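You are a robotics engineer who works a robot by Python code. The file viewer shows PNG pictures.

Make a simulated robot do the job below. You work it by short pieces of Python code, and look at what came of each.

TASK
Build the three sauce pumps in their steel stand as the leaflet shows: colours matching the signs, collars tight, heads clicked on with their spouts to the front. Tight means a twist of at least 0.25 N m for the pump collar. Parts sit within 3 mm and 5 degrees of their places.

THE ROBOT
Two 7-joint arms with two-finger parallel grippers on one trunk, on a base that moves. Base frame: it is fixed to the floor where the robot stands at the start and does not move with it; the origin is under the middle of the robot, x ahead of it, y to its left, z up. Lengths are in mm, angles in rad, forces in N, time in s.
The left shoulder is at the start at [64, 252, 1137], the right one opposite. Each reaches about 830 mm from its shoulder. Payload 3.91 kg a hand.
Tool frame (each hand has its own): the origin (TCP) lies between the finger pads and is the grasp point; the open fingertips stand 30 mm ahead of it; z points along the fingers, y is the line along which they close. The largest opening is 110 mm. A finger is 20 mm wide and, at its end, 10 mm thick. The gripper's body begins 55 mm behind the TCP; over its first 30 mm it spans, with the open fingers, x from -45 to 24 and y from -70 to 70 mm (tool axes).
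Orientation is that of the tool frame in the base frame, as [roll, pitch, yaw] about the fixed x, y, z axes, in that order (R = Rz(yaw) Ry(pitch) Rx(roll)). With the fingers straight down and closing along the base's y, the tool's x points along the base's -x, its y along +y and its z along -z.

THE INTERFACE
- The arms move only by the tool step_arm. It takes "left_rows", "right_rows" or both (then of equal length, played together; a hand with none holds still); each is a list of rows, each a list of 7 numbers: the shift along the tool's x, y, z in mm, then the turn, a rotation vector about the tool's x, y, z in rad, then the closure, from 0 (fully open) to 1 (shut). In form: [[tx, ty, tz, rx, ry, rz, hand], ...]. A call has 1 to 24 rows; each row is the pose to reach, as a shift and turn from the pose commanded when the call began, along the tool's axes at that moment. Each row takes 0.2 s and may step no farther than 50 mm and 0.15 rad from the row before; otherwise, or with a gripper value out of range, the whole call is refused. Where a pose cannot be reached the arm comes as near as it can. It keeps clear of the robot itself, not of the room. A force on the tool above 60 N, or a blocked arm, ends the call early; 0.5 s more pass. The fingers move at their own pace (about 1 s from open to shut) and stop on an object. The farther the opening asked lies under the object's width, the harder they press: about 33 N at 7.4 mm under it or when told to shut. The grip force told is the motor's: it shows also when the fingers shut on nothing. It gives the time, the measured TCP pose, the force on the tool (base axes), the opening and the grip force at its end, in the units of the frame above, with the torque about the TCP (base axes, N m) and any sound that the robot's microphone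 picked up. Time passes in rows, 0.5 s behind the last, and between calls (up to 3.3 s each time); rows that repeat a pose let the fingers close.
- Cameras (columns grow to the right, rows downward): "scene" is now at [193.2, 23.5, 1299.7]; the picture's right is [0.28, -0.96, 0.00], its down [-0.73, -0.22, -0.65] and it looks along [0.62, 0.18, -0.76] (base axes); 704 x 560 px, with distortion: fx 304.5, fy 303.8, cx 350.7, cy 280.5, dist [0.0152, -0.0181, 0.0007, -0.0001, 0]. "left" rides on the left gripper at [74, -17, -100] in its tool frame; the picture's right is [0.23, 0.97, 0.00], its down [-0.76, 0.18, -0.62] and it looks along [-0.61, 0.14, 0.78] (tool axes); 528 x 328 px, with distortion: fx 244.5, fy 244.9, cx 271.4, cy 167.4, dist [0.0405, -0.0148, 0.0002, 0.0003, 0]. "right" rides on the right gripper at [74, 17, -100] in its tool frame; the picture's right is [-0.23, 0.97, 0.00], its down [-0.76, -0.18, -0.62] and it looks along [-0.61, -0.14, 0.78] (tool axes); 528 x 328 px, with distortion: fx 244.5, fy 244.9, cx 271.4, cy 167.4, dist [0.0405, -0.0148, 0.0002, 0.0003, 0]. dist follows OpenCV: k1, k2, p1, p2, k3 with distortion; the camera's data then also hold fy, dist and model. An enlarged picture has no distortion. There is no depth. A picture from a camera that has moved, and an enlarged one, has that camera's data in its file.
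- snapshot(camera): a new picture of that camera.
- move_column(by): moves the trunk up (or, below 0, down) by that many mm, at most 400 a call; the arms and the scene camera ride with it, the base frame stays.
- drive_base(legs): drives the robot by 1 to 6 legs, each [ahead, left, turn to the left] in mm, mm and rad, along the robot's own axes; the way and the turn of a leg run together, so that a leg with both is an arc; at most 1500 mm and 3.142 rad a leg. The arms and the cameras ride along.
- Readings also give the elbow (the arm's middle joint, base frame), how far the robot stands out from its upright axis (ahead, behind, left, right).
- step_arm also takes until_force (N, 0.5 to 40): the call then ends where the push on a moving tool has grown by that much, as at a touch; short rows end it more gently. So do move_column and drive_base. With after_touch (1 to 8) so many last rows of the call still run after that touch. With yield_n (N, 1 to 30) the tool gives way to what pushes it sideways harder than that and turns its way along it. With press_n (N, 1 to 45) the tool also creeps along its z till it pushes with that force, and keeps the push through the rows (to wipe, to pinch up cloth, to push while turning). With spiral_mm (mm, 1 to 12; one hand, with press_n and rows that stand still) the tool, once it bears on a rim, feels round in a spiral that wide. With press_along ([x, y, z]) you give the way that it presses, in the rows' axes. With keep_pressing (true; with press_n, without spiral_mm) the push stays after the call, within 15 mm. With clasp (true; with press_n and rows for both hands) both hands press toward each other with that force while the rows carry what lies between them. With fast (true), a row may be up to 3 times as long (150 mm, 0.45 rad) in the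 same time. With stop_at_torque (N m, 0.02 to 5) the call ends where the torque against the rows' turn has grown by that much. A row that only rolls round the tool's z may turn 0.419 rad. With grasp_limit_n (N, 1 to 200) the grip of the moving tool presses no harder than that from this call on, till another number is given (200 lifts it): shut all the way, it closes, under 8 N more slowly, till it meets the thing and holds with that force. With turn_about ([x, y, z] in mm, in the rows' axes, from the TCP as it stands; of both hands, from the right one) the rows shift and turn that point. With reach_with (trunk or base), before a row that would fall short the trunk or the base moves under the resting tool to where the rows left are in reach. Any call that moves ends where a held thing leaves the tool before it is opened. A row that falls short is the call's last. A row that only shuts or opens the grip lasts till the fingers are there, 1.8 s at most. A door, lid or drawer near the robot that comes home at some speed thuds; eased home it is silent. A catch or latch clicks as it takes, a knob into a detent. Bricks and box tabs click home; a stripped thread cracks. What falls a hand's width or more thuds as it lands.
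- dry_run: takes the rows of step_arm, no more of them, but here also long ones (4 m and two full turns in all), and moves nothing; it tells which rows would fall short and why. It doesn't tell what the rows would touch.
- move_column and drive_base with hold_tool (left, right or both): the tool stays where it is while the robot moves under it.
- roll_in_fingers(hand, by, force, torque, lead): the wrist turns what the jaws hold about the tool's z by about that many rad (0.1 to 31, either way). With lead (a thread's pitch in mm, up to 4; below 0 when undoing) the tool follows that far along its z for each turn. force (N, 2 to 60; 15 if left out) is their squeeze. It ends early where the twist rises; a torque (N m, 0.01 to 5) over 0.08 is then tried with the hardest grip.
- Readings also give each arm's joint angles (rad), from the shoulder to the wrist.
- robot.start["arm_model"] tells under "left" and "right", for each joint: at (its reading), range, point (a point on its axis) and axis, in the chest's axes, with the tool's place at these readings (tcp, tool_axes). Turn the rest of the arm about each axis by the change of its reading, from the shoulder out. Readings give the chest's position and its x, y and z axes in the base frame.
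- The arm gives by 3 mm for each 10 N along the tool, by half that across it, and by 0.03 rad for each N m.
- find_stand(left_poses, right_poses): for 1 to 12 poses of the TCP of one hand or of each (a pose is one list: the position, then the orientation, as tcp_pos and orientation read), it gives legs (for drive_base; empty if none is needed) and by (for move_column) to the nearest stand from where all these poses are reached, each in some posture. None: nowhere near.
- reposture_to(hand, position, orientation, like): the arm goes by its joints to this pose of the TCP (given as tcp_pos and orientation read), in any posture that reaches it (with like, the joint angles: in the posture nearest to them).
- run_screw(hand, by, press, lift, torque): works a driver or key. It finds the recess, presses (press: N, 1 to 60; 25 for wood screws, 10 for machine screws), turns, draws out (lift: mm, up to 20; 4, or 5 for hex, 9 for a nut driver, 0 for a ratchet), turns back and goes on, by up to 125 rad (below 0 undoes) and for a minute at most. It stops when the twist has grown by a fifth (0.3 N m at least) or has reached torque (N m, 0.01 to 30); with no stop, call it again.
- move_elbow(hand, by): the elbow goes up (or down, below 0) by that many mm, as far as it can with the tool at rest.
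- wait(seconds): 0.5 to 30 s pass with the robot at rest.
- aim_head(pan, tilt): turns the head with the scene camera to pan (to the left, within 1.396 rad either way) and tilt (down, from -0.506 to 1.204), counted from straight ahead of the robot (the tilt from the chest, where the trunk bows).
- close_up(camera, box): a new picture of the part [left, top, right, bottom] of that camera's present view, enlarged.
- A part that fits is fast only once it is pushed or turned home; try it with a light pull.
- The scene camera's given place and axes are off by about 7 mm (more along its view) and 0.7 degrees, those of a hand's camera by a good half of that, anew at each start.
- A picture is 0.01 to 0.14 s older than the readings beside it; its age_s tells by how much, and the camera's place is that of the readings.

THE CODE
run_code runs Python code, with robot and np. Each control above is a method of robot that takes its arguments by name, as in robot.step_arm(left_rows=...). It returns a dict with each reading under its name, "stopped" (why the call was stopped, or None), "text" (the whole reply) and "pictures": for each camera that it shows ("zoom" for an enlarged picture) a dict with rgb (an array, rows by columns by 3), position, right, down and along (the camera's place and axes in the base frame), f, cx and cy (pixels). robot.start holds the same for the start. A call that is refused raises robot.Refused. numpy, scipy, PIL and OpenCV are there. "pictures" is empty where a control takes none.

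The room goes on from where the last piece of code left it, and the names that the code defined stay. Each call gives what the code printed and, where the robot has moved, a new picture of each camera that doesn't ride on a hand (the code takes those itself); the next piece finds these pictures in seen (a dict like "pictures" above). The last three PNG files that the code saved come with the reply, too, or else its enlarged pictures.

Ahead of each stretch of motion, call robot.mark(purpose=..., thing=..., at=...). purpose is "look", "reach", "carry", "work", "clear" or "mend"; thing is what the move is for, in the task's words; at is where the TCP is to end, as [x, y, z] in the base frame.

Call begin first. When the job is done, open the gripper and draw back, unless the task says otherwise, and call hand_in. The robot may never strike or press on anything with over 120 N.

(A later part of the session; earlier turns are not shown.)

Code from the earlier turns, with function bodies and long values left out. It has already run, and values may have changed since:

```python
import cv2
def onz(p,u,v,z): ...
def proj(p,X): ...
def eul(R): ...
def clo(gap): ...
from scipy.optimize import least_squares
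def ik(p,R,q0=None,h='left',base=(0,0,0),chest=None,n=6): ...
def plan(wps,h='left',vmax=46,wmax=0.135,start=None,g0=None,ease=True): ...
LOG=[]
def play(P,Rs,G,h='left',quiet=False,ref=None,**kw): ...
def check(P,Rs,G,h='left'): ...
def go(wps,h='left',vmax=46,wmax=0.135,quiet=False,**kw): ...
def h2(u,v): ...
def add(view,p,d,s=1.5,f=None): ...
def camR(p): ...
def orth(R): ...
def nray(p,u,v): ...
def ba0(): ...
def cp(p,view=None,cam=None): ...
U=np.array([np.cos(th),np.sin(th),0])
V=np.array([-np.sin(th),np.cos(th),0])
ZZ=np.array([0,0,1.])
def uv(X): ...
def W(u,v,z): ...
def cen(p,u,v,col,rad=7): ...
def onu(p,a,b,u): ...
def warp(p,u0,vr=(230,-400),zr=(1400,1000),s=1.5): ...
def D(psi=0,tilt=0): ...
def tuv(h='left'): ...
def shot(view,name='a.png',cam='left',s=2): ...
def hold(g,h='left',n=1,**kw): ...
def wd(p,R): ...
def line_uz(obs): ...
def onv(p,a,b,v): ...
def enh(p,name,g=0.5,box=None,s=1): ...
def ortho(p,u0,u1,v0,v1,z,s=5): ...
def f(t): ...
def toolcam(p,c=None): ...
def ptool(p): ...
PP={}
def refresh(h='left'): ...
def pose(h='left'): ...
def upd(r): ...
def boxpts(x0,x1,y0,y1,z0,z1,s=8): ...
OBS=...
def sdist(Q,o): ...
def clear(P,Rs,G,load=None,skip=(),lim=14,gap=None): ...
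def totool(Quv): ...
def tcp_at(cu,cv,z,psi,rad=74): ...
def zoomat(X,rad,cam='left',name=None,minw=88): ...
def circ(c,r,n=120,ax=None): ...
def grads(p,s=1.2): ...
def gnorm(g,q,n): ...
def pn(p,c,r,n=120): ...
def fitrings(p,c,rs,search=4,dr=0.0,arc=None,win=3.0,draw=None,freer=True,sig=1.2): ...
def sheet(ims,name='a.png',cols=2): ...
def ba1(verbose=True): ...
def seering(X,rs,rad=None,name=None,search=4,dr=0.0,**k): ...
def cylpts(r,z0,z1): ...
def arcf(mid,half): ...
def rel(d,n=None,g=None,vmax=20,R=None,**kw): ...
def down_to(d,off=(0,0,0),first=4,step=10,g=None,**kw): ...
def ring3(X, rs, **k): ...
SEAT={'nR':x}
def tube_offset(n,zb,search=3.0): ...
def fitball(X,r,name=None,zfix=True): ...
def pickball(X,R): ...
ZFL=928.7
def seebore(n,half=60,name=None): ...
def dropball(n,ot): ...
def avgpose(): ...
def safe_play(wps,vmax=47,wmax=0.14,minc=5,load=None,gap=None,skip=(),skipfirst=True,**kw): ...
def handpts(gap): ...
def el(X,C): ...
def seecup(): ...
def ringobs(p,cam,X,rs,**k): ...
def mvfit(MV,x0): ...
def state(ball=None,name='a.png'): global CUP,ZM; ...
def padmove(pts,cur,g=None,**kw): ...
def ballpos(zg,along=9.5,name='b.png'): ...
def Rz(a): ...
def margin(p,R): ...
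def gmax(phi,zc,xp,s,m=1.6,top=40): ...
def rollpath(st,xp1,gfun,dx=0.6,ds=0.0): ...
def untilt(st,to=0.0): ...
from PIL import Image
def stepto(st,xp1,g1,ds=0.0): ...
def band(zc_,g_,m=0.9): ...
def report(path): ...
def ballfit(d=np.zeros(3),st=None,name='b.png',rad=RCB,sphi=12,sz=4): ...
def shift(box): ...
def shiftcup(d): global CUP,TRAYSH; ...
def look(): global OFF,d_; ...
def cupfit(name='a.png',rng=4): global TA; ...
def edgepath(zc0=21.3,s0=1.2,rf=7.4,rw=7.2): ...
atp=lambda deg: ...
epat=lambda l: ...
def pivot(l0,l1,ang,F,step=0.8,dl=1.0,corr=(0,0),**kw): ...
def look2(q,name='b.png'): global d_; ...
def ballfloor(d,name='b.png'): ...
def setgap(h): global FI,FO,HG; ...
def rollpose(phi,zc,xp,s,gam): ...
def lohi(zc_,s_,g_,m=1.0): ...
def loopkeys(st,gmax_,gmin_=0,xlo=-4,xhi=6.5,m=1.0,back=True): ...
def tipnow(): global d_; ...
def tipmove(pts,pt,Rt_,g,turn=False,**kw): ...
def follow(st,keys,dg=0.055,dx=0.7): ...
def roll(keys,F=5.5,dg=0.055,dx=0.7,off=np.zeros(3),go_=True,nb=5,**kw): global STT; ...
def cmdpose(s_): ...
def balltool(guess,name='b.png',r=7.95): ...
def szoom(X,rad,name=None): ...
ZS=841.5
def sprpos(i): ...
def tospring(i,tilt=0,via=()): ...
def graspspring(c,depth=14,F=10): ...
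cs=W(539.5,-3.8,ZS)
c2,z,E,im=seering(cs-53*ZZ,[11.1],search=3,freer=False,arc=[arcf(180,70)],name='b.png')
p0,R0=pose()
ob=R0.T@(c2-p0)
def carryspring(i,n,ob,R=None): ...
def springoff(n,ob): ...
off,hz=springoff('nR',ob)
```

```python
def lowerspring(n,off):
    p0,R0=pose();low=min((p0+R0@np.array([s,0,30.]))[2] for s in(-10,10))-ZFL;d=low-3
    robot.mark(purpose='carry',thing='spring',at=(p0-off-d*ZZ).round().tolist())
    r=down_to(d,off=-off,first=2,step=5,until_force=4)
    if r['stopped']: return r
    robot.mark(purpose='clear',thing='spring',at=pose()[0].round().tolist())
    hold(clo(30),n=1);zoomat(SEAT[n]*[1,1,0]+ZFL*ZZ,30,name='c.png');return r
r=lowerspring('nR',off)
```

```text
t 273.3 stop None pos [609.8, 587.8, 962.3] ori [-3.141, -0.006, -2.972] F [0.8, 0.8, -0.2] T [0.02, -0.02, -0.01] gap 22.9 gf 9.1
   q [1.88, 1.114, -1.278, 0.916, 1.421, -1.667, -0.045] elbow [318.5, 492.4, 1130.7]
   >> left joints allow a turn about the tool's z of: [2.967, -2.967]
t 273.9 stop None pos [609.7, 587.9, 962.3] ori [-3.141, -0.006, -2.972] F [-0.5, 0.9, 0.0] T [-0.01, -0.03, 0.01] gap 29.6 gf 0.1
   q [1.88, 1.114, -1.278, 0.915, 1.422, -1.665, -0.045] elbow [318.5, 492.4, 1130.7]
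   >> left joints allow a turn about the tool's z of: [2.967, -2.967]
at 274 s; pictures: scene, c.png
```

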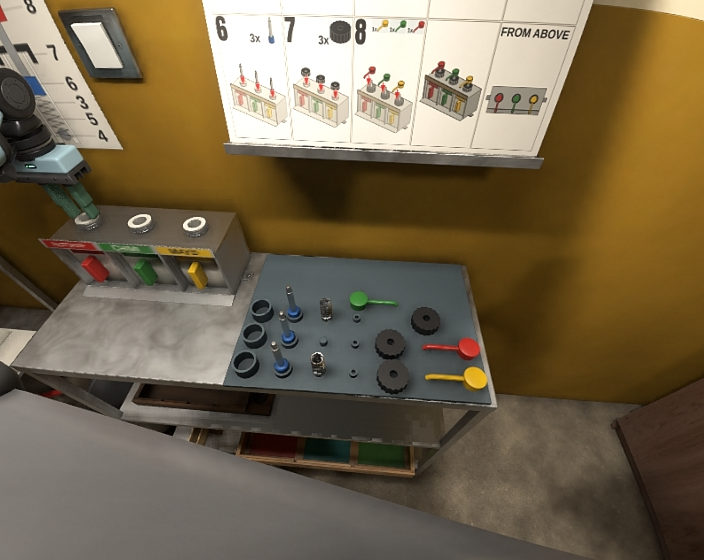

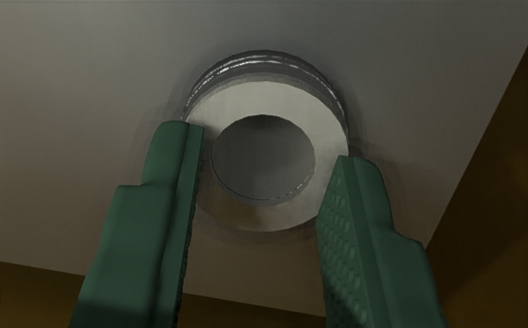

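```python
def tospring(i,tilt=0):
    R=D(0,tilt);X=sprpos(i);hv=X-R[:,2]*16+21*ZZ;u0,v0,z0=tuv();u_,v_,_=uv(X)
    robot.mark(purpose='reach',thing='spring',at=(X-16*R[:,2]).round().tolist())
    wps=[(W(u0-10,v0-6,z0+16),None,clo(33)),(W(u0-70,max(v0-100,205),990),None,None),(W(min(u_+35,588),135,975),R,clo(36)),(W(min(u_+3,590),25,945),R,None),(hv,R,None)]
    safe_play(wps,minc=5)
    c,z,E,im=seering(X,[10.67,9.01],search=3,freer=False,name='a.png')
    c2,z,E,im=seering(X-53*ZZ,[11.1],search=3,freer=False,arc=[arcf(180,70)],name='b.png')
    print(tuv());assert np.linalg.norm((c-c2)[:2])<1.8
    return np.r_[(c[:2]+c2[:2])/2,ZS]
def takespring(cs):
    r=graspspring(cs);assert 22<r['left_finger_gap']<23.6
    c2,z,E,im=seering(cs-53*ZZ,[11.1],search=3,freer=False,arc=[arcf(180,70)],name='b.png');p0,R0=pose();ob=R0.T@(c2-p0);print('bottom in tool',ob.round(2));return ob
cs=tospring(0);ob=takespring(cs)
carryspring(0,'nG',ob);off,hz=springoff('nG',ob)
```

```text
({('finger', 'neck2'): (8.4, 0), ('finger', 'spr0'): (9.6, 13)}, 'wrist dist', 335, 584) 14
t 277.1 stop None pos [476.8, 79.3, 877.9] ori [3.141, -0.001, -2.968] F [0.6, 0.4, 0.3] T [-0.02, -0.01, -0.02] gap 35.7 gf 0.1
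   q [1.71, 0.637, -1.475, 2.129, 1.307, -1.627, 1.644] elbow [419.6, 379.5, 1058.6]
   >> left joints allow a turn about the tool's z of: [4.712, -1.396]
ring [480.3  -4.9 841.5] [10.67  9.01] 0.1 [73, 111]
ring [481.3  -4.7 788.5] [11.1] 0.05 [47]
[482.2  -5.  877.1]
t 278.8 stop None pos [475.7, 79.2, 858.8] ori [3.141, 0.001, -2.968] F [-0.2, -1.0, -0.4] T [-0.03, -0.01, 0.01] gap 22.5 gf 9.4
   q [1.676, 0.637, -1.496, 2.117, 1.26, -1.6, 1.637] elbow [418.7, 382.4, 1046.8]
   >> left joints allow a turn about the tool's z of: [4.712, -1.571]
ring [483.2  -3.  788.5] [11.1] 0.06 [47]
bottom in tool [-0.74  0.24 70.65]
({('load', 'mat'): (9.0, 0), ('load', 'neck1'): (4.7, 12)}, 'wrist dist', 338, 554) 13
t 280.8 stop stopped in row 8 (left hand): the held thing left the tool; the commanded pose is now the measured one pos [489.9, 240.8, 1010.0] ori [-3.138, 0.0, -2.969] F [-0.1, -0.1, 0.0] T [-0.01, 0.03, 0.0] gap 0.2 gf 8.4
   q [1.862, 1.1, -1.201, 2.182, 1.641, -1.796, 1.25] elbow [320.8, 491.5, 1125.5]
   >> left joints allow a turn about the tool's z of: [4.189, -1.745] | stopped in row 8 (left hand): the held thing left the tool; the commanded pose is now the measured one
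ring [701.5 365.6 928.7] [20.37 12.5 ] 0.15 [16, 1]
ring [525.1 148.7 940. ] [11.1] 0.01 [4]
spring-bore [-176.4 -216.9    0. ] pred [-176.9 -213.2    0. ] above 11.3
at 281 s; pictures: scene, b.png, a.png
```

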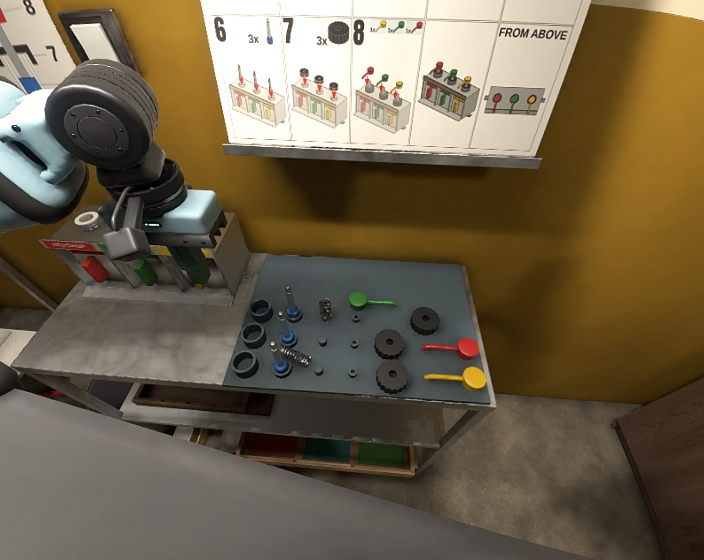

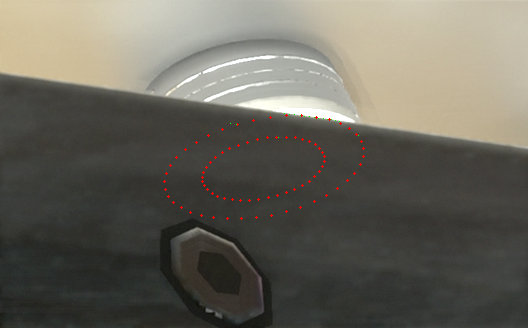

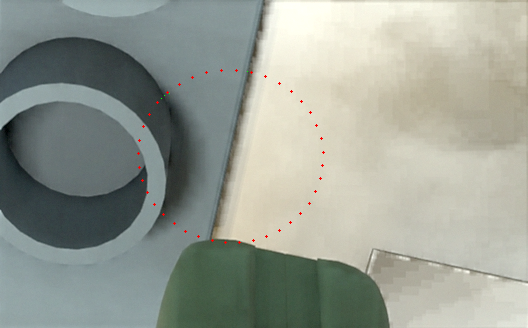

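```python
z=robot.close_up(camera='scene',box=[215,265,395,408])['pictures']['zoom'];Image.fromarray(z['rgb']).resize((1408,1120),Image.LANCZOS).save('a.png');ZT2=z
z=robot.close_up(camera='scene',box=[240,305,357,398])['pictures']['zoom'];Image.fromarray(z['rgb']).resize((1408,1120),Image.LANCZOS).save('c.png');ZT3=z
Image.fromarray(PP['pic']['rgb']).resize((1056,656),Image.LANCZOS).save('b.png')
print(LOG[-1]['text']);print(LOG[-2]['text'])
```

```text
time_s: 280.8
left_tcp_pos: [489.9, 240.8, 1010.0]
left_orientation: [-3.138, 0.0, -2.969]
left_force: [-0.1, -0.1, 0.0]
left_ft_torque: [-0.01, 0.03, 0.0]
left_finger_gap: 0.2
left_grasp_force: 8.4
left_joint angles: [1.862, 1.1, -1.201, 2.182, 1.641, -1.796, 1.25]
left_elbow: [320.8, 491.5, 1125.5]
right_tcp_pos: [373.8, -475.1, 988.8]
right_orientation: [3.135, -0.217, 2.848]
right_force: [-0.5, 0.4, 0.6]
right_ft_torque: [0.01, -0.01, 0.0]
right_finger_gap: 110.2
right_grasp_force: 0.0
right_joint angles: [2.178, 1.676, -1.616, 2.253, -1.342, 1.799, -2.239]
right_elbow: [141.8, -633.4, 1144.3]
left joints allow a turn about the tool's z of: [4.189, -1.745]
trunk travel left (down, up): [-409.0, 105.0]
robot x, y, heading: [83.4, -44.5, -0.001]
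stands out: [456.0, 287.0, 607.0, 654.0]
chest position: [128.0, -46.0, 1154.0]
chest axes: [[0.8997, 0.0004, -0.4366], [-0.0001, 1.0, 0.0008], [0.4366, -0.0007, 0.8997]]
head pan, tilt: [0.248, 0.871]
stopped in row 8 (left hand): the held thing left the tool; the commanded pose is now the measured one
time_s: 278.8
left_tcp_pos: [475.7, 79.2, 858.8]
left_orientation: [3.141, 0.001, -2.968]
left_force: [-0.2, -1.0, -0.4]
left_ft_torque: [-0.03, -0.01, 0.01]
left_finger_gap: 22.5
left_grasp_force: 9.4
left_joint angles: [1.676, 0.637, -1.496, 2.117, 1.26, -1.6, 1.637]
left_elbow: [418.7, 382.4, 1046.8]
right_tcp_pos: [374.0, -475.8, 989.6]
right_orientation: [3.137, -0.217, 2.848]
right_force: [-1.0, -1.1, -1.0]
right_ft_torque: [-0.01, 0.01, -0.01]
right_finger_gap: 110.2
right_grasp_force: 0.1
right_joint angles: [2.183, 1.676, -1.613, 2.255, -1.339, 1.805, -2.238]
right_elbow: [141.5, -630.9, 1143.5]
left joints allow a turn about the tool's z of: [4.712, -1.571]
trunk travel left (down, up): [-408.0, 106.0]
robot x, y, heading: [83.4, -44.3, -0.001]
stands out: [439.0, 288.0, 490.0, 653.0]
chest position: [127.5, -43.6, 1153.2]
chest axes: [[0.8985, 0.0, -0.439], [0.0, 1.0, 0.0], [0.439, 0.0, 0.8985]]
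head pan, tilt: [0.25, 0.871]
at 281 s; pictures: a.png, c.png, b.png
```

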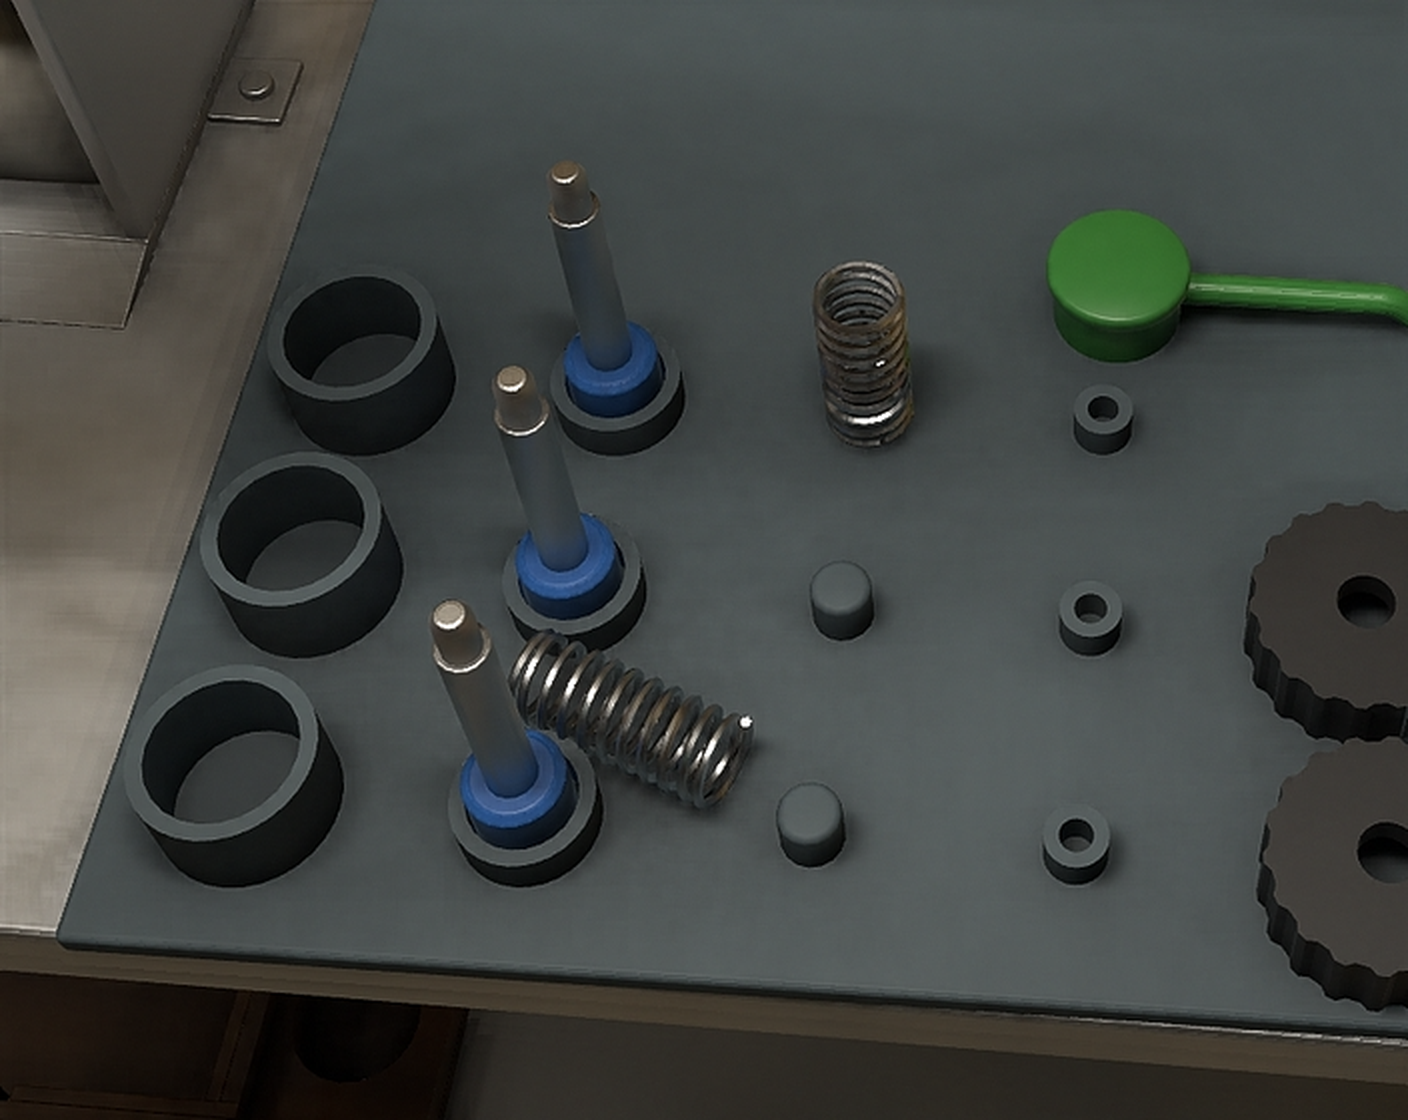

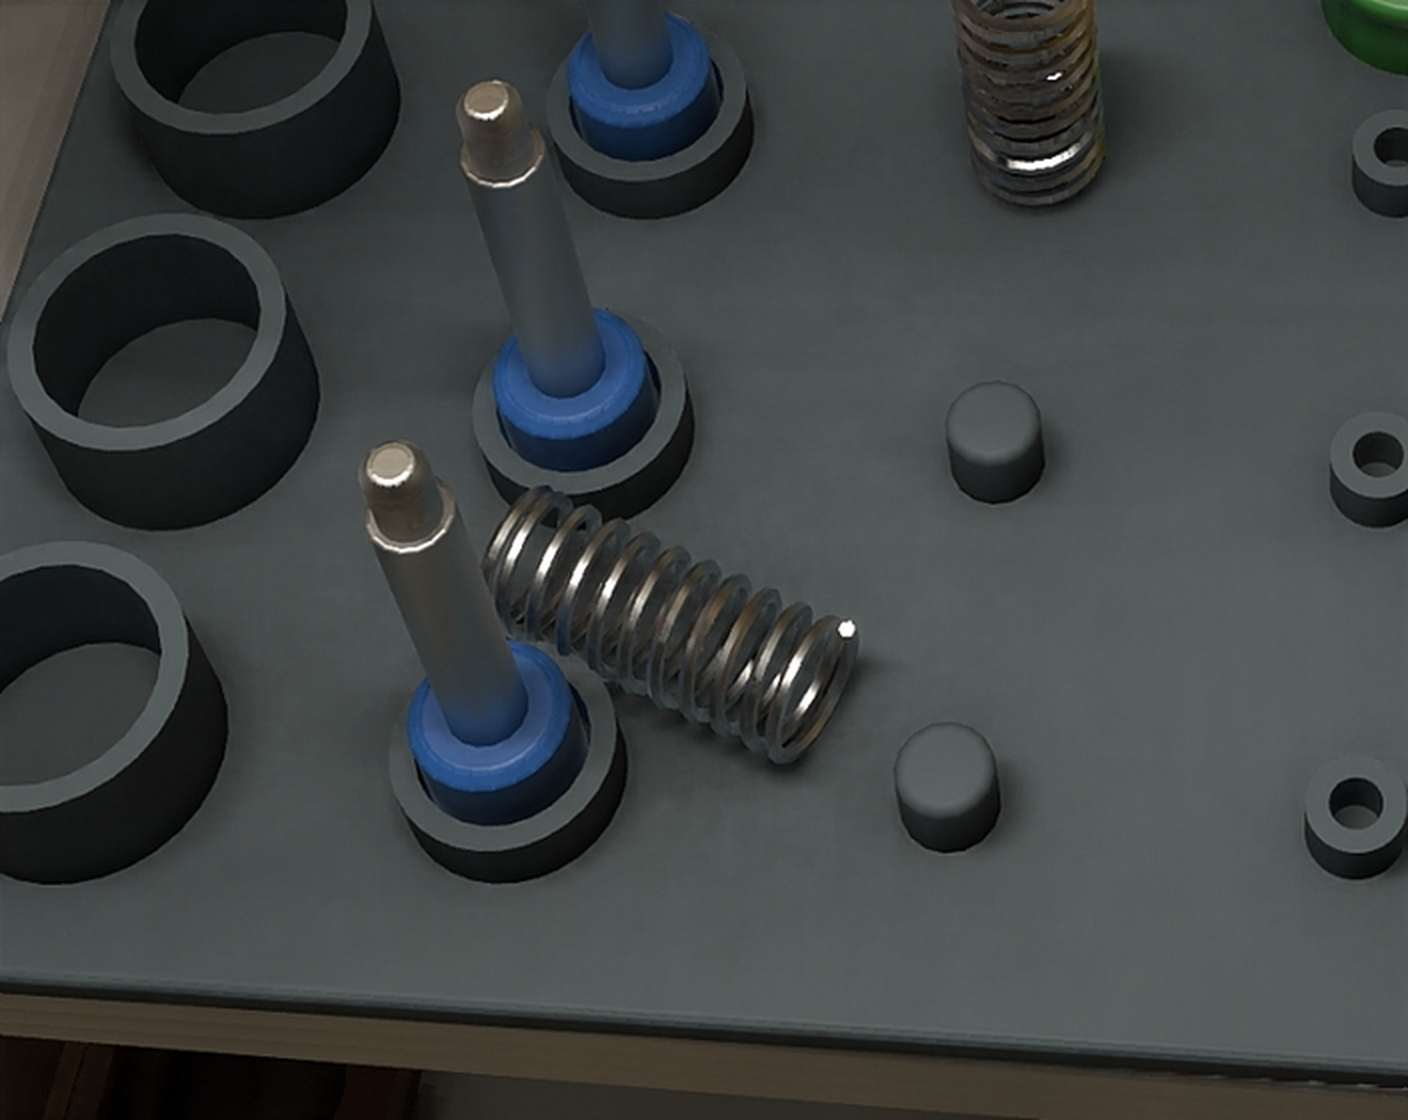

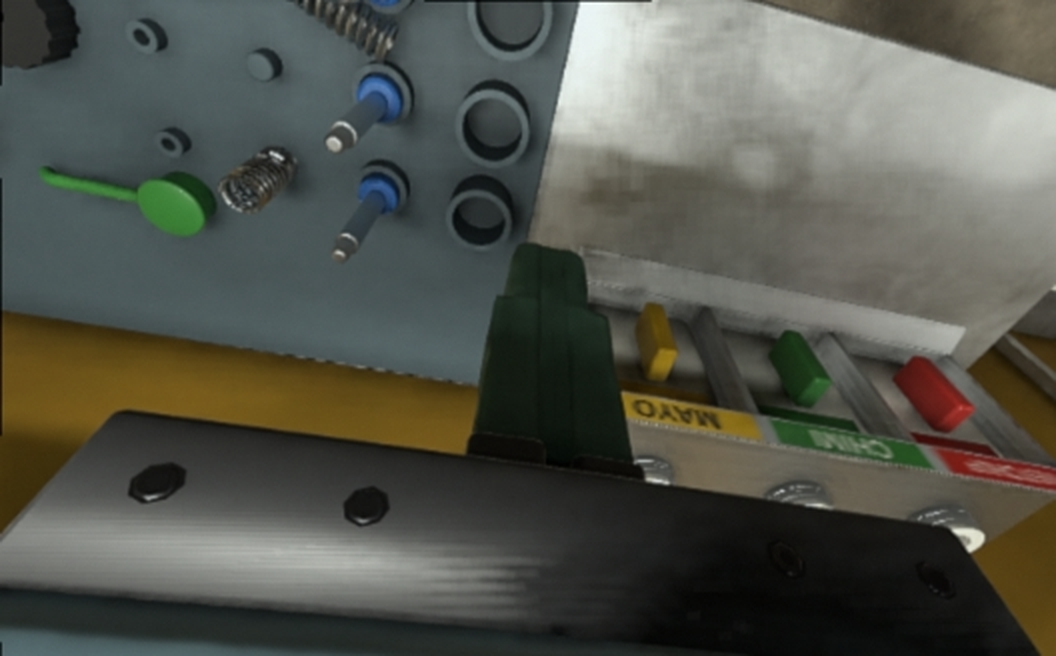

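```python
p=cp(ZT3,cam='scene');ZA=788+11.2
A_=onz(p,525/2,562/2,ZA);B_=onz(p,818/2,690/2,ZA);print(uv(A_),uv(B_),np.linalg.norm(A_-B_))
def drawcyl(p,A,B,r,im,col=(255,0,0),k=1):
    a=(A-B)/np.linalg.norm(A-B);e1=np.cross(a,ZZ if abs(a[2])<.9 else U);e1/=np.linalg.norm(e1);e2=np.cross(a,e1)
    for X in (A,B):
        for x_,y_ in proj(p,circ(X,r,40,(e1,e2))): cv2.circle(im,(int(round(x_*k+(k-1)/2)),int(round(y_*k+(k-1)/2))),1,col,-1)
    n=np.cross(a,(A+B)/2-p['position']);n/=np.linalg.norm(n)
    for s in (-1,1):
        for x_,y_ in proj(p,np.array([A+(B-A)*t+s*r*n for t in np.linspace(0,1,25)])): cv2.circle(im,(int(round(x_*k+(k-1)/2)),int(round(y_*k+(k-1)/2))),1,col,-1)
im=cv2.resize((255*(ZT3['rgb']/200.).clip(0,1)**0.7).astype(np.uint8),None,fx=2,fy=2,interpolation=cv2.INTER_CUBIC);drawcyl(p,A_,B_,11.15,im,k=2)
Image.fromarray(im[400:900,350:1050]).resize((1400,1000)).save('a.png')
print([(j['range']) for j in robot.start['arm_model']['left']['joints']] if 'joints' in robot.start['arm_model']['left'] else robot.start['arm_model']['left'])
```

```text
[510.9  63.5 799.2] [493.8  16.  799.2] 50.42542413145771
{'at': [2.4178, 0.71698, -1.34286, 1.97536, 2.04151, -1.87553, 1.36747], 'range': [[-1.15192, 2.96706], [-0.40143, 2.56563], [-2.56563, 2.56563], [0.03491, 2.51327], [-2.86234, 2.86234], [-2.00713, 2.00713], [-3.00197, 3.00197]], 'point': [[20.0, 182.0, 0.0], [20.0, 252.0, 0.0], [69.8, 317.6, 56.4], [193.8, 448.6, 206.9], [214.2, 366.3, 264.9], [222.1, 171.3, 339.3], [246.9, 171.2, 290.2]], 'axis': [[0.0, -1.0, 0.0], [-0.7493, 0.0, 0.6622], [-0.4992, -0.6571, -0.5648], [0.8282, -0.1704, -0.5338], [-0.0375, 0.9337, -0.3562], [-0.8739, -0.2035, -0.4415], [-0.4511, 0.0009, 0.8925]], 'slides': [False, False, False, False, False, False, False], 'tcp': [307.8, 171.1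, 169.7], 'tool_axes': [[-0.8925, -0.0016, -0.4511], [-0.001, 1.0, -0.0015], [0.4511, -0.0009, -0.8925]]}
at 281 s; pictures: a.png
```

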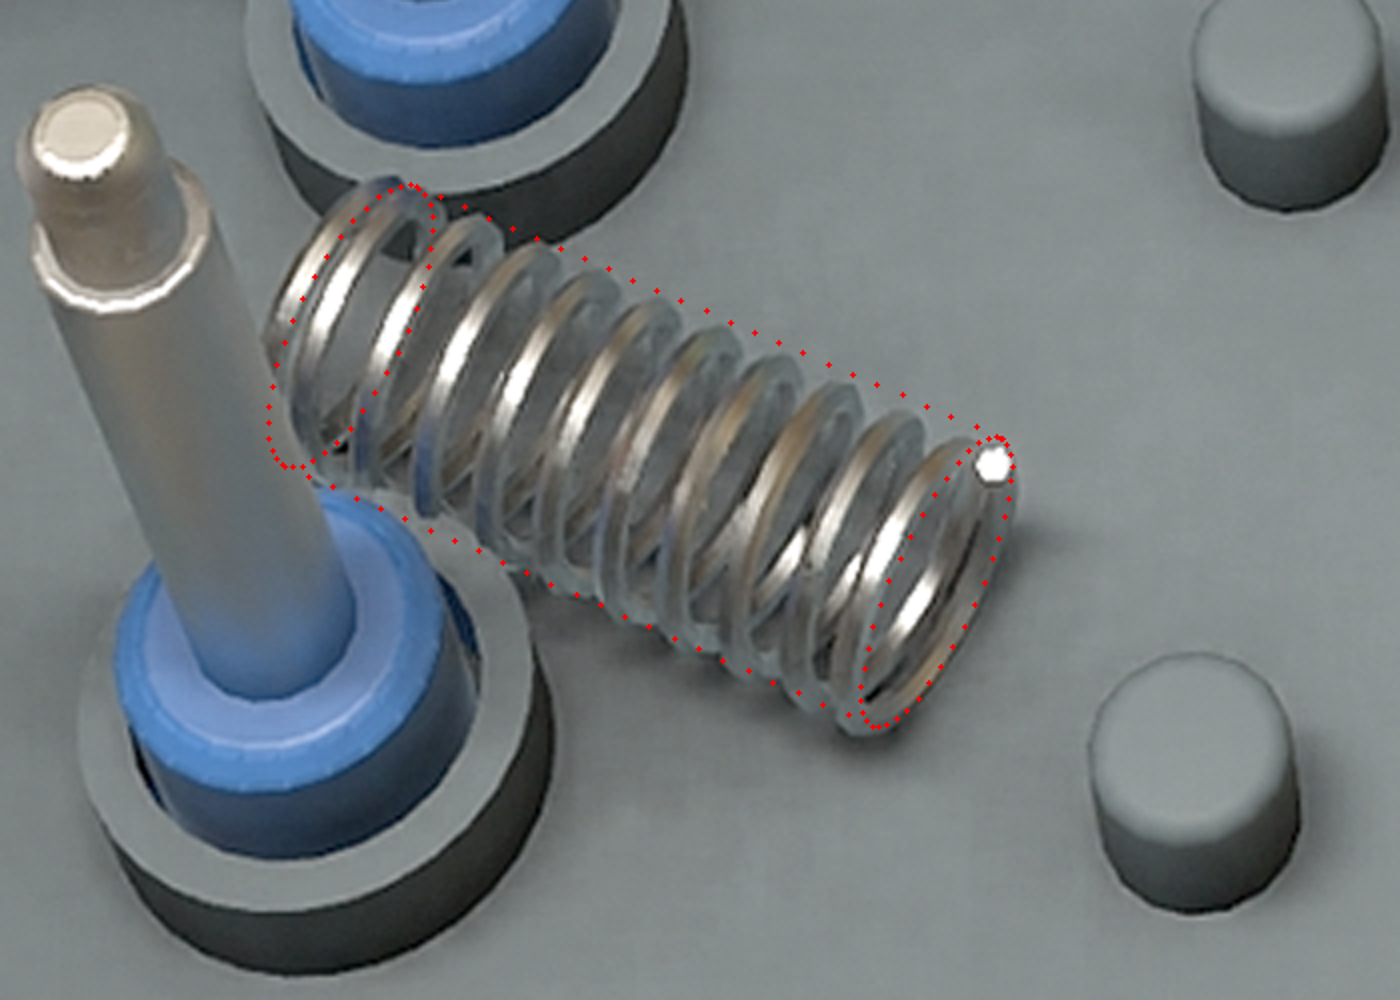

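```python
SB=W(493.2,15.3,799.3);SA=W(510.9,65.3,799.3);av=(SA-SB)/np.linalg.norm(SA-SB);aang=np.degrees(np.arctan2(av@U,av@V));print(aang)
OBS['peg0']=('c',482.3,-4.5,7,780,802);OBS['peg1']=('c',539.2,-3.8,7,780,802)
for i,u_ in enumerate((483,539.9,596.8)): OBS['post%d'%i]=('c',u_,-68.5,7,780,800)
def pickpose(psi,tilt,lam,along=12):
    R=D(psi,tilt);l=np.radians(lam);low=SB+along*av;low[2]=789.6
    # lowest fingertip corner at 'low'
    cs_=[R@np.array([s,0,30.]) for s in(-10,10)];k=int(np.argmin([c_[2] for c_ in cs_]));return low-cs_[k],R
for psi,sg in ((-90-aang,-1),(90-aang,1)):
    for lam in (10,20,30,45):
        p_,R_=pickpose(psi,sg*lam,lam);print(round(psi),lam,uv(p_),ik(p_,R_),wd(p_,R_),clear(p_[None],R_[None],[0.7],gap=30,lim=8)[0] if 0 else '')
for tl in (45,60,70,80):
    R_=D(0,tl);p_=SEAT['nG']*[1,1,0]+945*ZZ-25*R_[:,2];print('place',tl,ik(p_,R_),wd(p_,R_))
```

```text
19.493963071571088
-109 10 [498.8  31.  820.9] (array([ 1.85,  0.62, -1.82,  2.06,  1.23, -1.5 , -0.24]), 0.0, array([ 427.,  377., 1089.])) 378 
-109 20 [496.9  25.8 821.2] (array([ 1.9 ,  0.49, -1.9 ,  2.02,  1.24, -1.62, -0.15]), 0.0, array([ 449.,  339., 1098.])) 389 
-109 30 [495.1  20.6 820.6] (array([ 1.95,  0.35, -2.  ,  1.95,  1.28, -1.7 , -0.07]), 0.0, array([ 466.,  295., 1108.])) 406 
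-109 45 [492.5  13.3 817.9] (array([ 2.01,  0.12, -2.18,  1.82,  1.41, -1.77,  0.02]), 0.0, array([ 479.,  220., 1126.])) 437 
71 10 [498.8  31.  820.9] (array([ 1.63,  0.65, -1.57,  2.06,  1.13, -1.68,  2.83]), 0.0, array([ 408.,  383., 1038.])) 378 
71 20 [496.9  25.8 821.2] (array([ 1.76,  0.52, -1.74,  2.02,  1.16, -1.74,  2.95]), 0.0, array([ 437.,  347., 1062.])) 389 
71 30 [495.1  20.6 820.6] (array([ 1.75,  0.41, -1.78,  1.95,  1.15, -1.89,  3.  ]), 0.0, array([ 450.,  312., 1055.])) 406 
71 45 [492.5  13.3 817.9] (array([ 1.79,  0.24, -1.91,  1.8 ,  1.19, -2.01,  3.  ]), 14.0, array([ 465.,  259., 1060.])) 437 
place 45 (array([ 1.07,  1.54, -0.75,  1.92,  0.98, -0.83,  0.79]), 0.0, array([ 182.,  538., 1134.])) 413
place 60 (array([ 1.24,  1.62, -1.11,  2.01,  0.39, -0.58,  1.32]), 0.0, array([ 164.,  540., 1147.])) 391
place 70 (array([ 1.19,  1.62, -1.18,  2.03, -0.15, -0.58,  1.79]), 0.0, array([ 162.,  540., 1145.])) 386
place 80 (array([ 1.14,  1.59, -1.23,  2.  , -0.59, -0.69,  2.15]), 0.0, array([ 167.,  539., 1135.])) 391
at 281 s; pictures: none, as the robot has not moved
```

```python
LAM=42
pk,Rk=pickpose(-90-aang,-LAM,LAM,along=8.5)
hv=pk+34*ZZ-10*av
wps=[(W(515,80,985),D(-35,-8),clo(20)),(W(500,15,925),D(-85,-30),clo(34)),(hv,Rk,None)]
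P,Rs,G=plan(wps,vmax=40,wmax=0.13);print(len(P),clear(P,Rs,G,lim=25),check(P,Rs,G))
P2,Rs2,G2=plan([(pk,Rk,clo(30))],start=(hv,Rk),vmax=8);print(clear(np.r_[[hv],P2],np.r_[[Rk],Rs2],np.full(len(P2)+1,clo(31)),gap=31,lim=10))
```

```text
17 ({('finger', 'pis0'): (19.3, 13), ('finger', 'pis1'): (24.5, 13)}, 'wrist dist', 352, 423) every row is in reach
({('finger', 'pis0'): (-5.2, 0), ('finger', 'pis1'): (5.5, 0), ('finger', 'pisb0'): (2.6, 6), ('finger', 'mat'): (1.6, 6), ('finger', 'pisc0'): (3.4, 6)}, 'wrist dist', 423, 432)
at 281 s; pictures: scene
```

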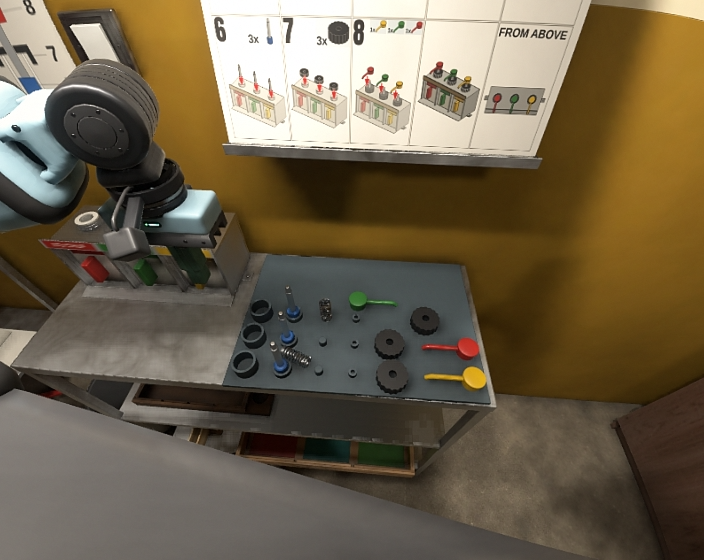

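```python
robot.mark(purpose='mend',thing='spring',at=pk.round().tolist())
safe_play(wps,vmax=40,wmax=0.13,minc=10)
z=zoomat((SA+SB)/2,36);p=cp(z,cam='left');ZH=z
im=cv2.resize((255*(z['rgb']/np.percentile(z['rgb'],99.5)).clip(0,1)**0.7).astype(np.uint8),None,fx=2,fy=2,interpolation=cv2.INTER_CUBIC);drawcyl(p,SA,SB,11.15,im,k=2);Image.fromarray(im).save('a.png')
```

```text
({}, 'wrist dist', 352, 423) 17
t 284.5 stop None pos [480.9, 86.8, 852.6] ori [3.135, -0.733, 1.406] F [0.0, -0.7, 0.8] T [0.01, 0.01, 0.03] gap 34.0 gf 0.0
   q [2.119, 0.117, -2.142, 1.883, 1.496, -1.742, 0.026] elbow [480.2, 220.7, 1157.4]
   >> left joints allow a turn about the tool's z of: [2.967, -2.967]
at 285 s; pictures: scene, a.png
```

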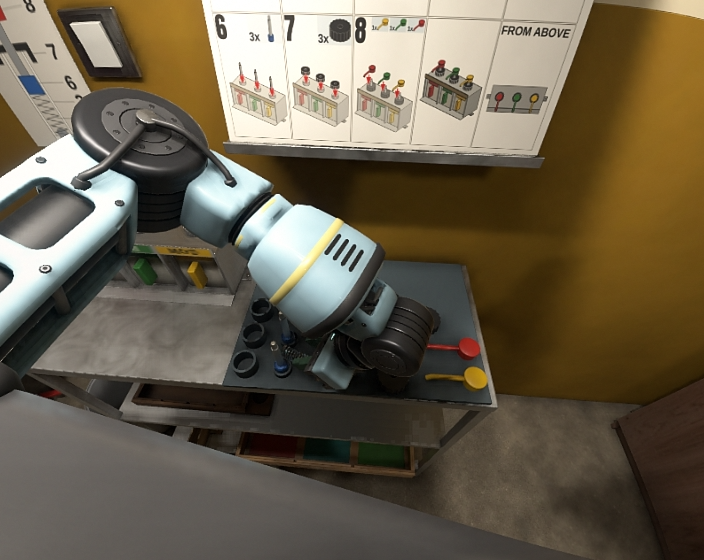

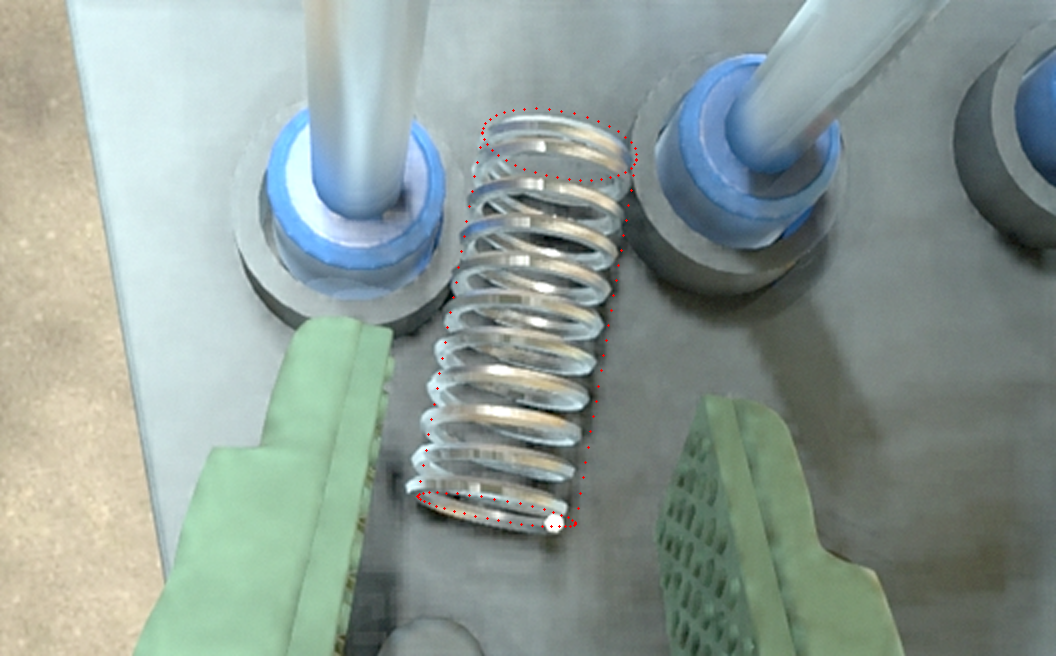

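```python
ph=cp(ZH,cam='left');ps=cp(ZT3,cam='scene')
hp=np.array([(407,488),(413,457),(421,422),(428,386),(435,352),(444,318),(452,286),(567,510),(575,470),(581,432),(589,397),(595,361),(603,326),(610,291),(617,256),(624,218)])/2-0.25
sp=(np.array([(385,176),(475,213),(540,243),(600,270),(660,298),(720,326),(780,353),(840,381),(905,410),(965,437),(555,595),(620,625),(685,655),(745,683),(805,712),(860,737)])/2+[350,400])/2-0.37
acr=np.cross(av,ZZ)
def rays(p,q): d=nray(p,q[:,0],q[:,1])@camR(p).T;return p['position'],d/np.linalg.norm(d,axis=1)[:,None]
def f(x):
    B=SB+x[0]*acr+x[1]*ZZ;A=SA+x[2]*acr+x[3]*ZZ;a=(A-B)/np.linalg.norm(A-B);res=[]
    for o,d in (rays(ph,hp),rays(ps,sp)):
        n=np.cross(d,a);n/=np.linalg.norm(n,axis=1)[:,None];res.append(abs(n@(o-B))-x[4])
    return np.concatenate(res)
s_=least_squares(f,[0,0,0,0,11.1]);x=s_.x;print(x.round(2),s_.fun.round(2))
SB2=SB+x[0]*acr+x[1]*ZZ;SA2=SA+x[2]*acr+x[3]*ZZ;a2=(SA2-SB2)/np.linalg.norm(SA2-SB2);print(uv(SB2),uv(SA2),np.degrees(np.arctan2(a2@U,a2@V)),np.degrees(np.arcsin(a2[2])))
im=cv2.resize((255*(ZH['rgb']/np.percentile(ZH['rgb'],99.5)).clip(0,1)**0.7).astype(np.uint8),None,fx=2,fy=2,interpolation=cv2.INTER_CUBIC);drawcyl(ph,SA2,SB2,x[4],im,k=2);Image.fromarray(im).save('a.png')
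print(tuv(),uv(hv))
```

```text
[-1.88  2.98 -0.16  2.08 11.02] [-0.05  0.03 -0.05  0.03  0.06 -0.18 -0.35  0.02  0.02 -0.19 -0.05 -0.21
 -0.07 -0.06 -0.06 -0.13 -0.14  0.13  0.11  0.14  0.1   0.06  0.08  0.04
  0.09  0.11  0.16  0.11  0.07  0.05  0.09  0.03]
[491.4  15.9 802.3] [510.7  65.4 801.4] 21.34795210504168 -0.9636042869736154
[487.5   2.3 852. ] [488.5   2.  852.6]
at 285 s; pictures: a.png
```

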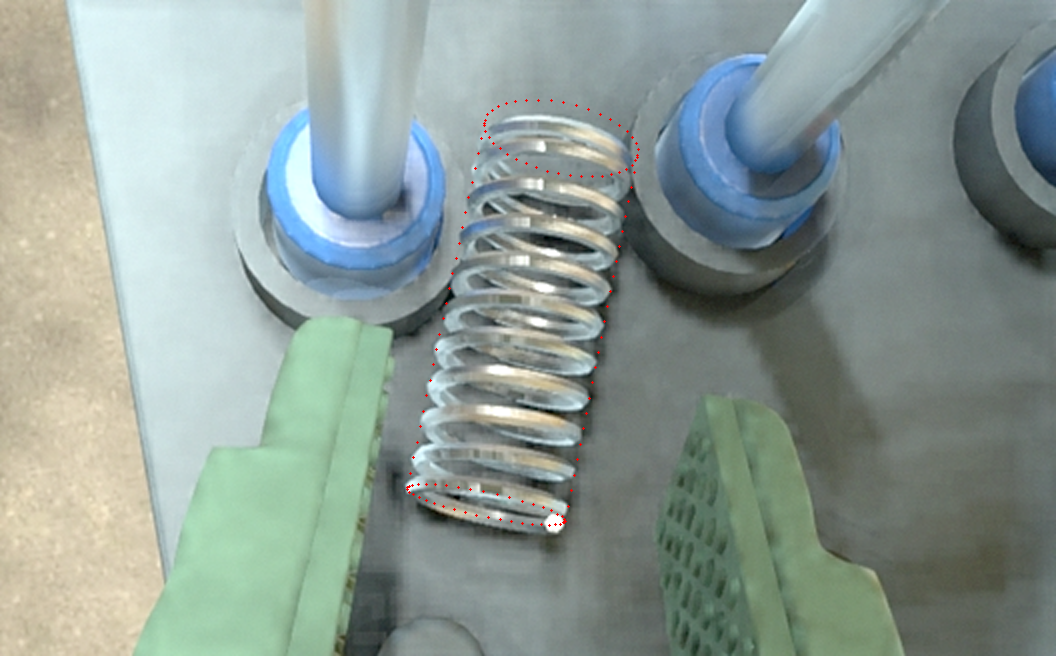

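```python
SB=W(491.8,16,800);SA=W(510.6,64.8,800);av=(SA-SB)/np.linalg.norm(SA-SB);aang=np.degrees(np.arctan2(av@U,av@V))
pk,Rk=pickpose(-90-aang,-LAM,LAM,along=8.5);pk=pk+0.4*ZZ
ref=pose();P,Rs,G=plan([(pk+16*ZZ-3*av,Rk,clo(32)),(pk,Rk,None)],vmax=6,start=ref);G[:]=clo(31);print(len(P),clear(P,Rs,G,gap=31,lim=8))
robot.mark(purpose='mend',thing='spring',at=pk.round().tolist())
r=play(P,Rs,G,ref=ref,until_force=3)
z=zoomat((SA+SB)/2,36);Image.fromarray(z['rgb']).resize((1056,656),Image.LANCZOS).save('b.png');print(tuv(),uv(pk))
```

```text
7 ({('finger', 'pisb0'): (1.8, 6), ('finger', 'mat'): (2.0, 6), ('finger', 'pisc0'): (2.9, 6)}, 'wrist dist', 421, 427)
t 286.4 stop None pos [480.2, 97.6, 819.1] ori [-3.133, -0.733, 1.371] F [-0.5, 0.0, -0.5] T [0.03, 0.02, -0.01] gap 31.1 gf 0.1
   q [2.059, 0.122, -2.194, 1.859, 1.421, -1.703, 0.005] elbow [480.8, 223.1, 1138.1]
   >> left joints allow a turn about the tool's z of: [2.967, -2.967]
[491.3  11.9 818.5] [490.3  12.1 819. ]
at 286 s; pictures: scene, b.png
```

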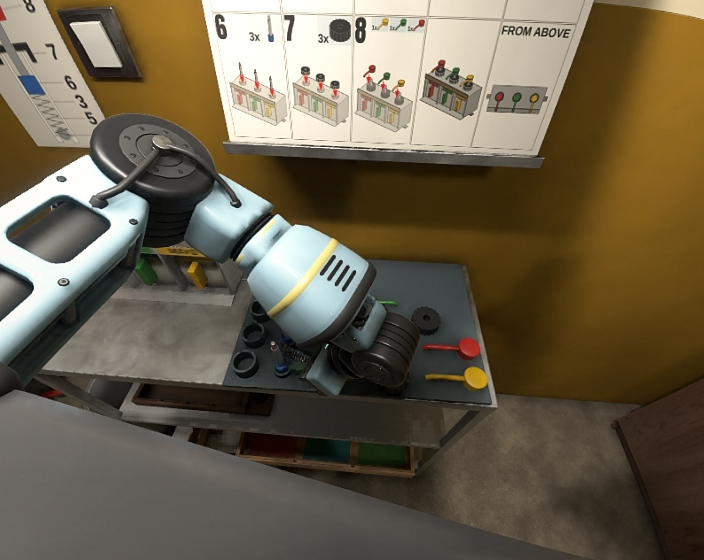

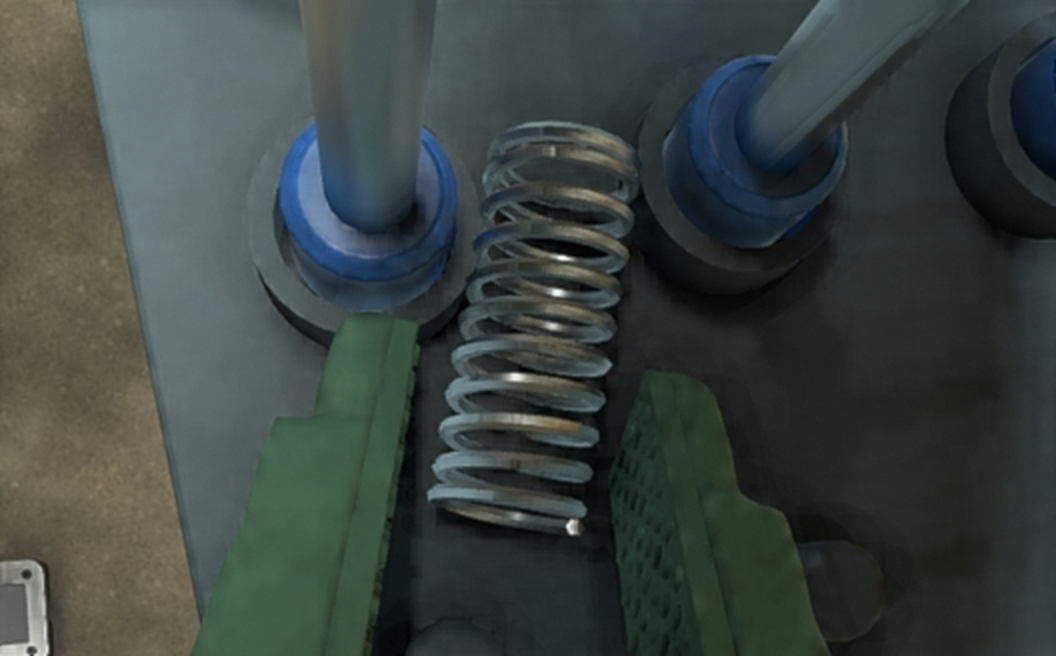

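```python
r=hold(1.0,n=2,grasp_limit_n=22)
z=zoomat((SA+SB)/2,36);Image.fromarray(z['rgb']).resize((1056,656),Image.LANCZOS).save('a.png')
p0,R0=pose();tB=R0.T@(SB-p0);tA=R0.T@(SA-p0);print(tB.round(1),tA.round(1));assert 21<r['left_finger_gap']<24
robot.mark(purpose='mend',thing='spring',at=(p0+30*ZZ-12*av).round().tolist())
go([(p0+12*ZZ-2*av,None,None),(p0+32*ZZ-14*av,None,None)],vmax=9)
p1,R1=pose();z=zoomat(p1+R1@((tA+tB)/2),36);p=cp(z,cam='left')
im=cv2.resize((255*(z['rgb']/np.percentile(z['rgb'],99.5)).clip(0,1)**0.7).astype(np.uint8),None,fx=2,fy=2,interpolation=cv2.INTER_CUBIC);drawcyl(p,p1+R1@(tA*[1,0,1]),p1+R1@(tB*[1,0,1]),11.1,im,k=2);Image.fromarray(im).save('b.png')
```

```text
t 287.4 stop None pos [480.3, 97.6, 819.0] ori [-3.133, -0.733, 1.371] F [-0.1, -0.3, 0.1] T [0.01, -0.01, 0.01] gap 21.7 gf 19.3
   q [2.059, 0.122, -2.194, 1.859, 1.421, -1.703, 0.005] elbow [480.8, 223.1, 1138.1]
   >> left joints allow a turn about the tool's z of: [2.967, -2.967]
[-9.5 -1.  16.3] [29.4 -1.1 51.3]
t 289.0 stop None pos [478.7, 81.9, 851.7] ori [-3.133, -0.733, 1.369] F [0.1, -0.4, 0.3] T [0.0, -0.02, 0.02] gap 21.7 gf 19.0
   q [2.108, 0.112, -2.131, 1.887, 1.485, -1.754, 0.007] elbow [479.3, 218.5, 1154.0]
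   >> left joints allow a turn about the tool's z of: [2.967, -2.967]
at 289 s; pictures: scene, a.png, b.png
```

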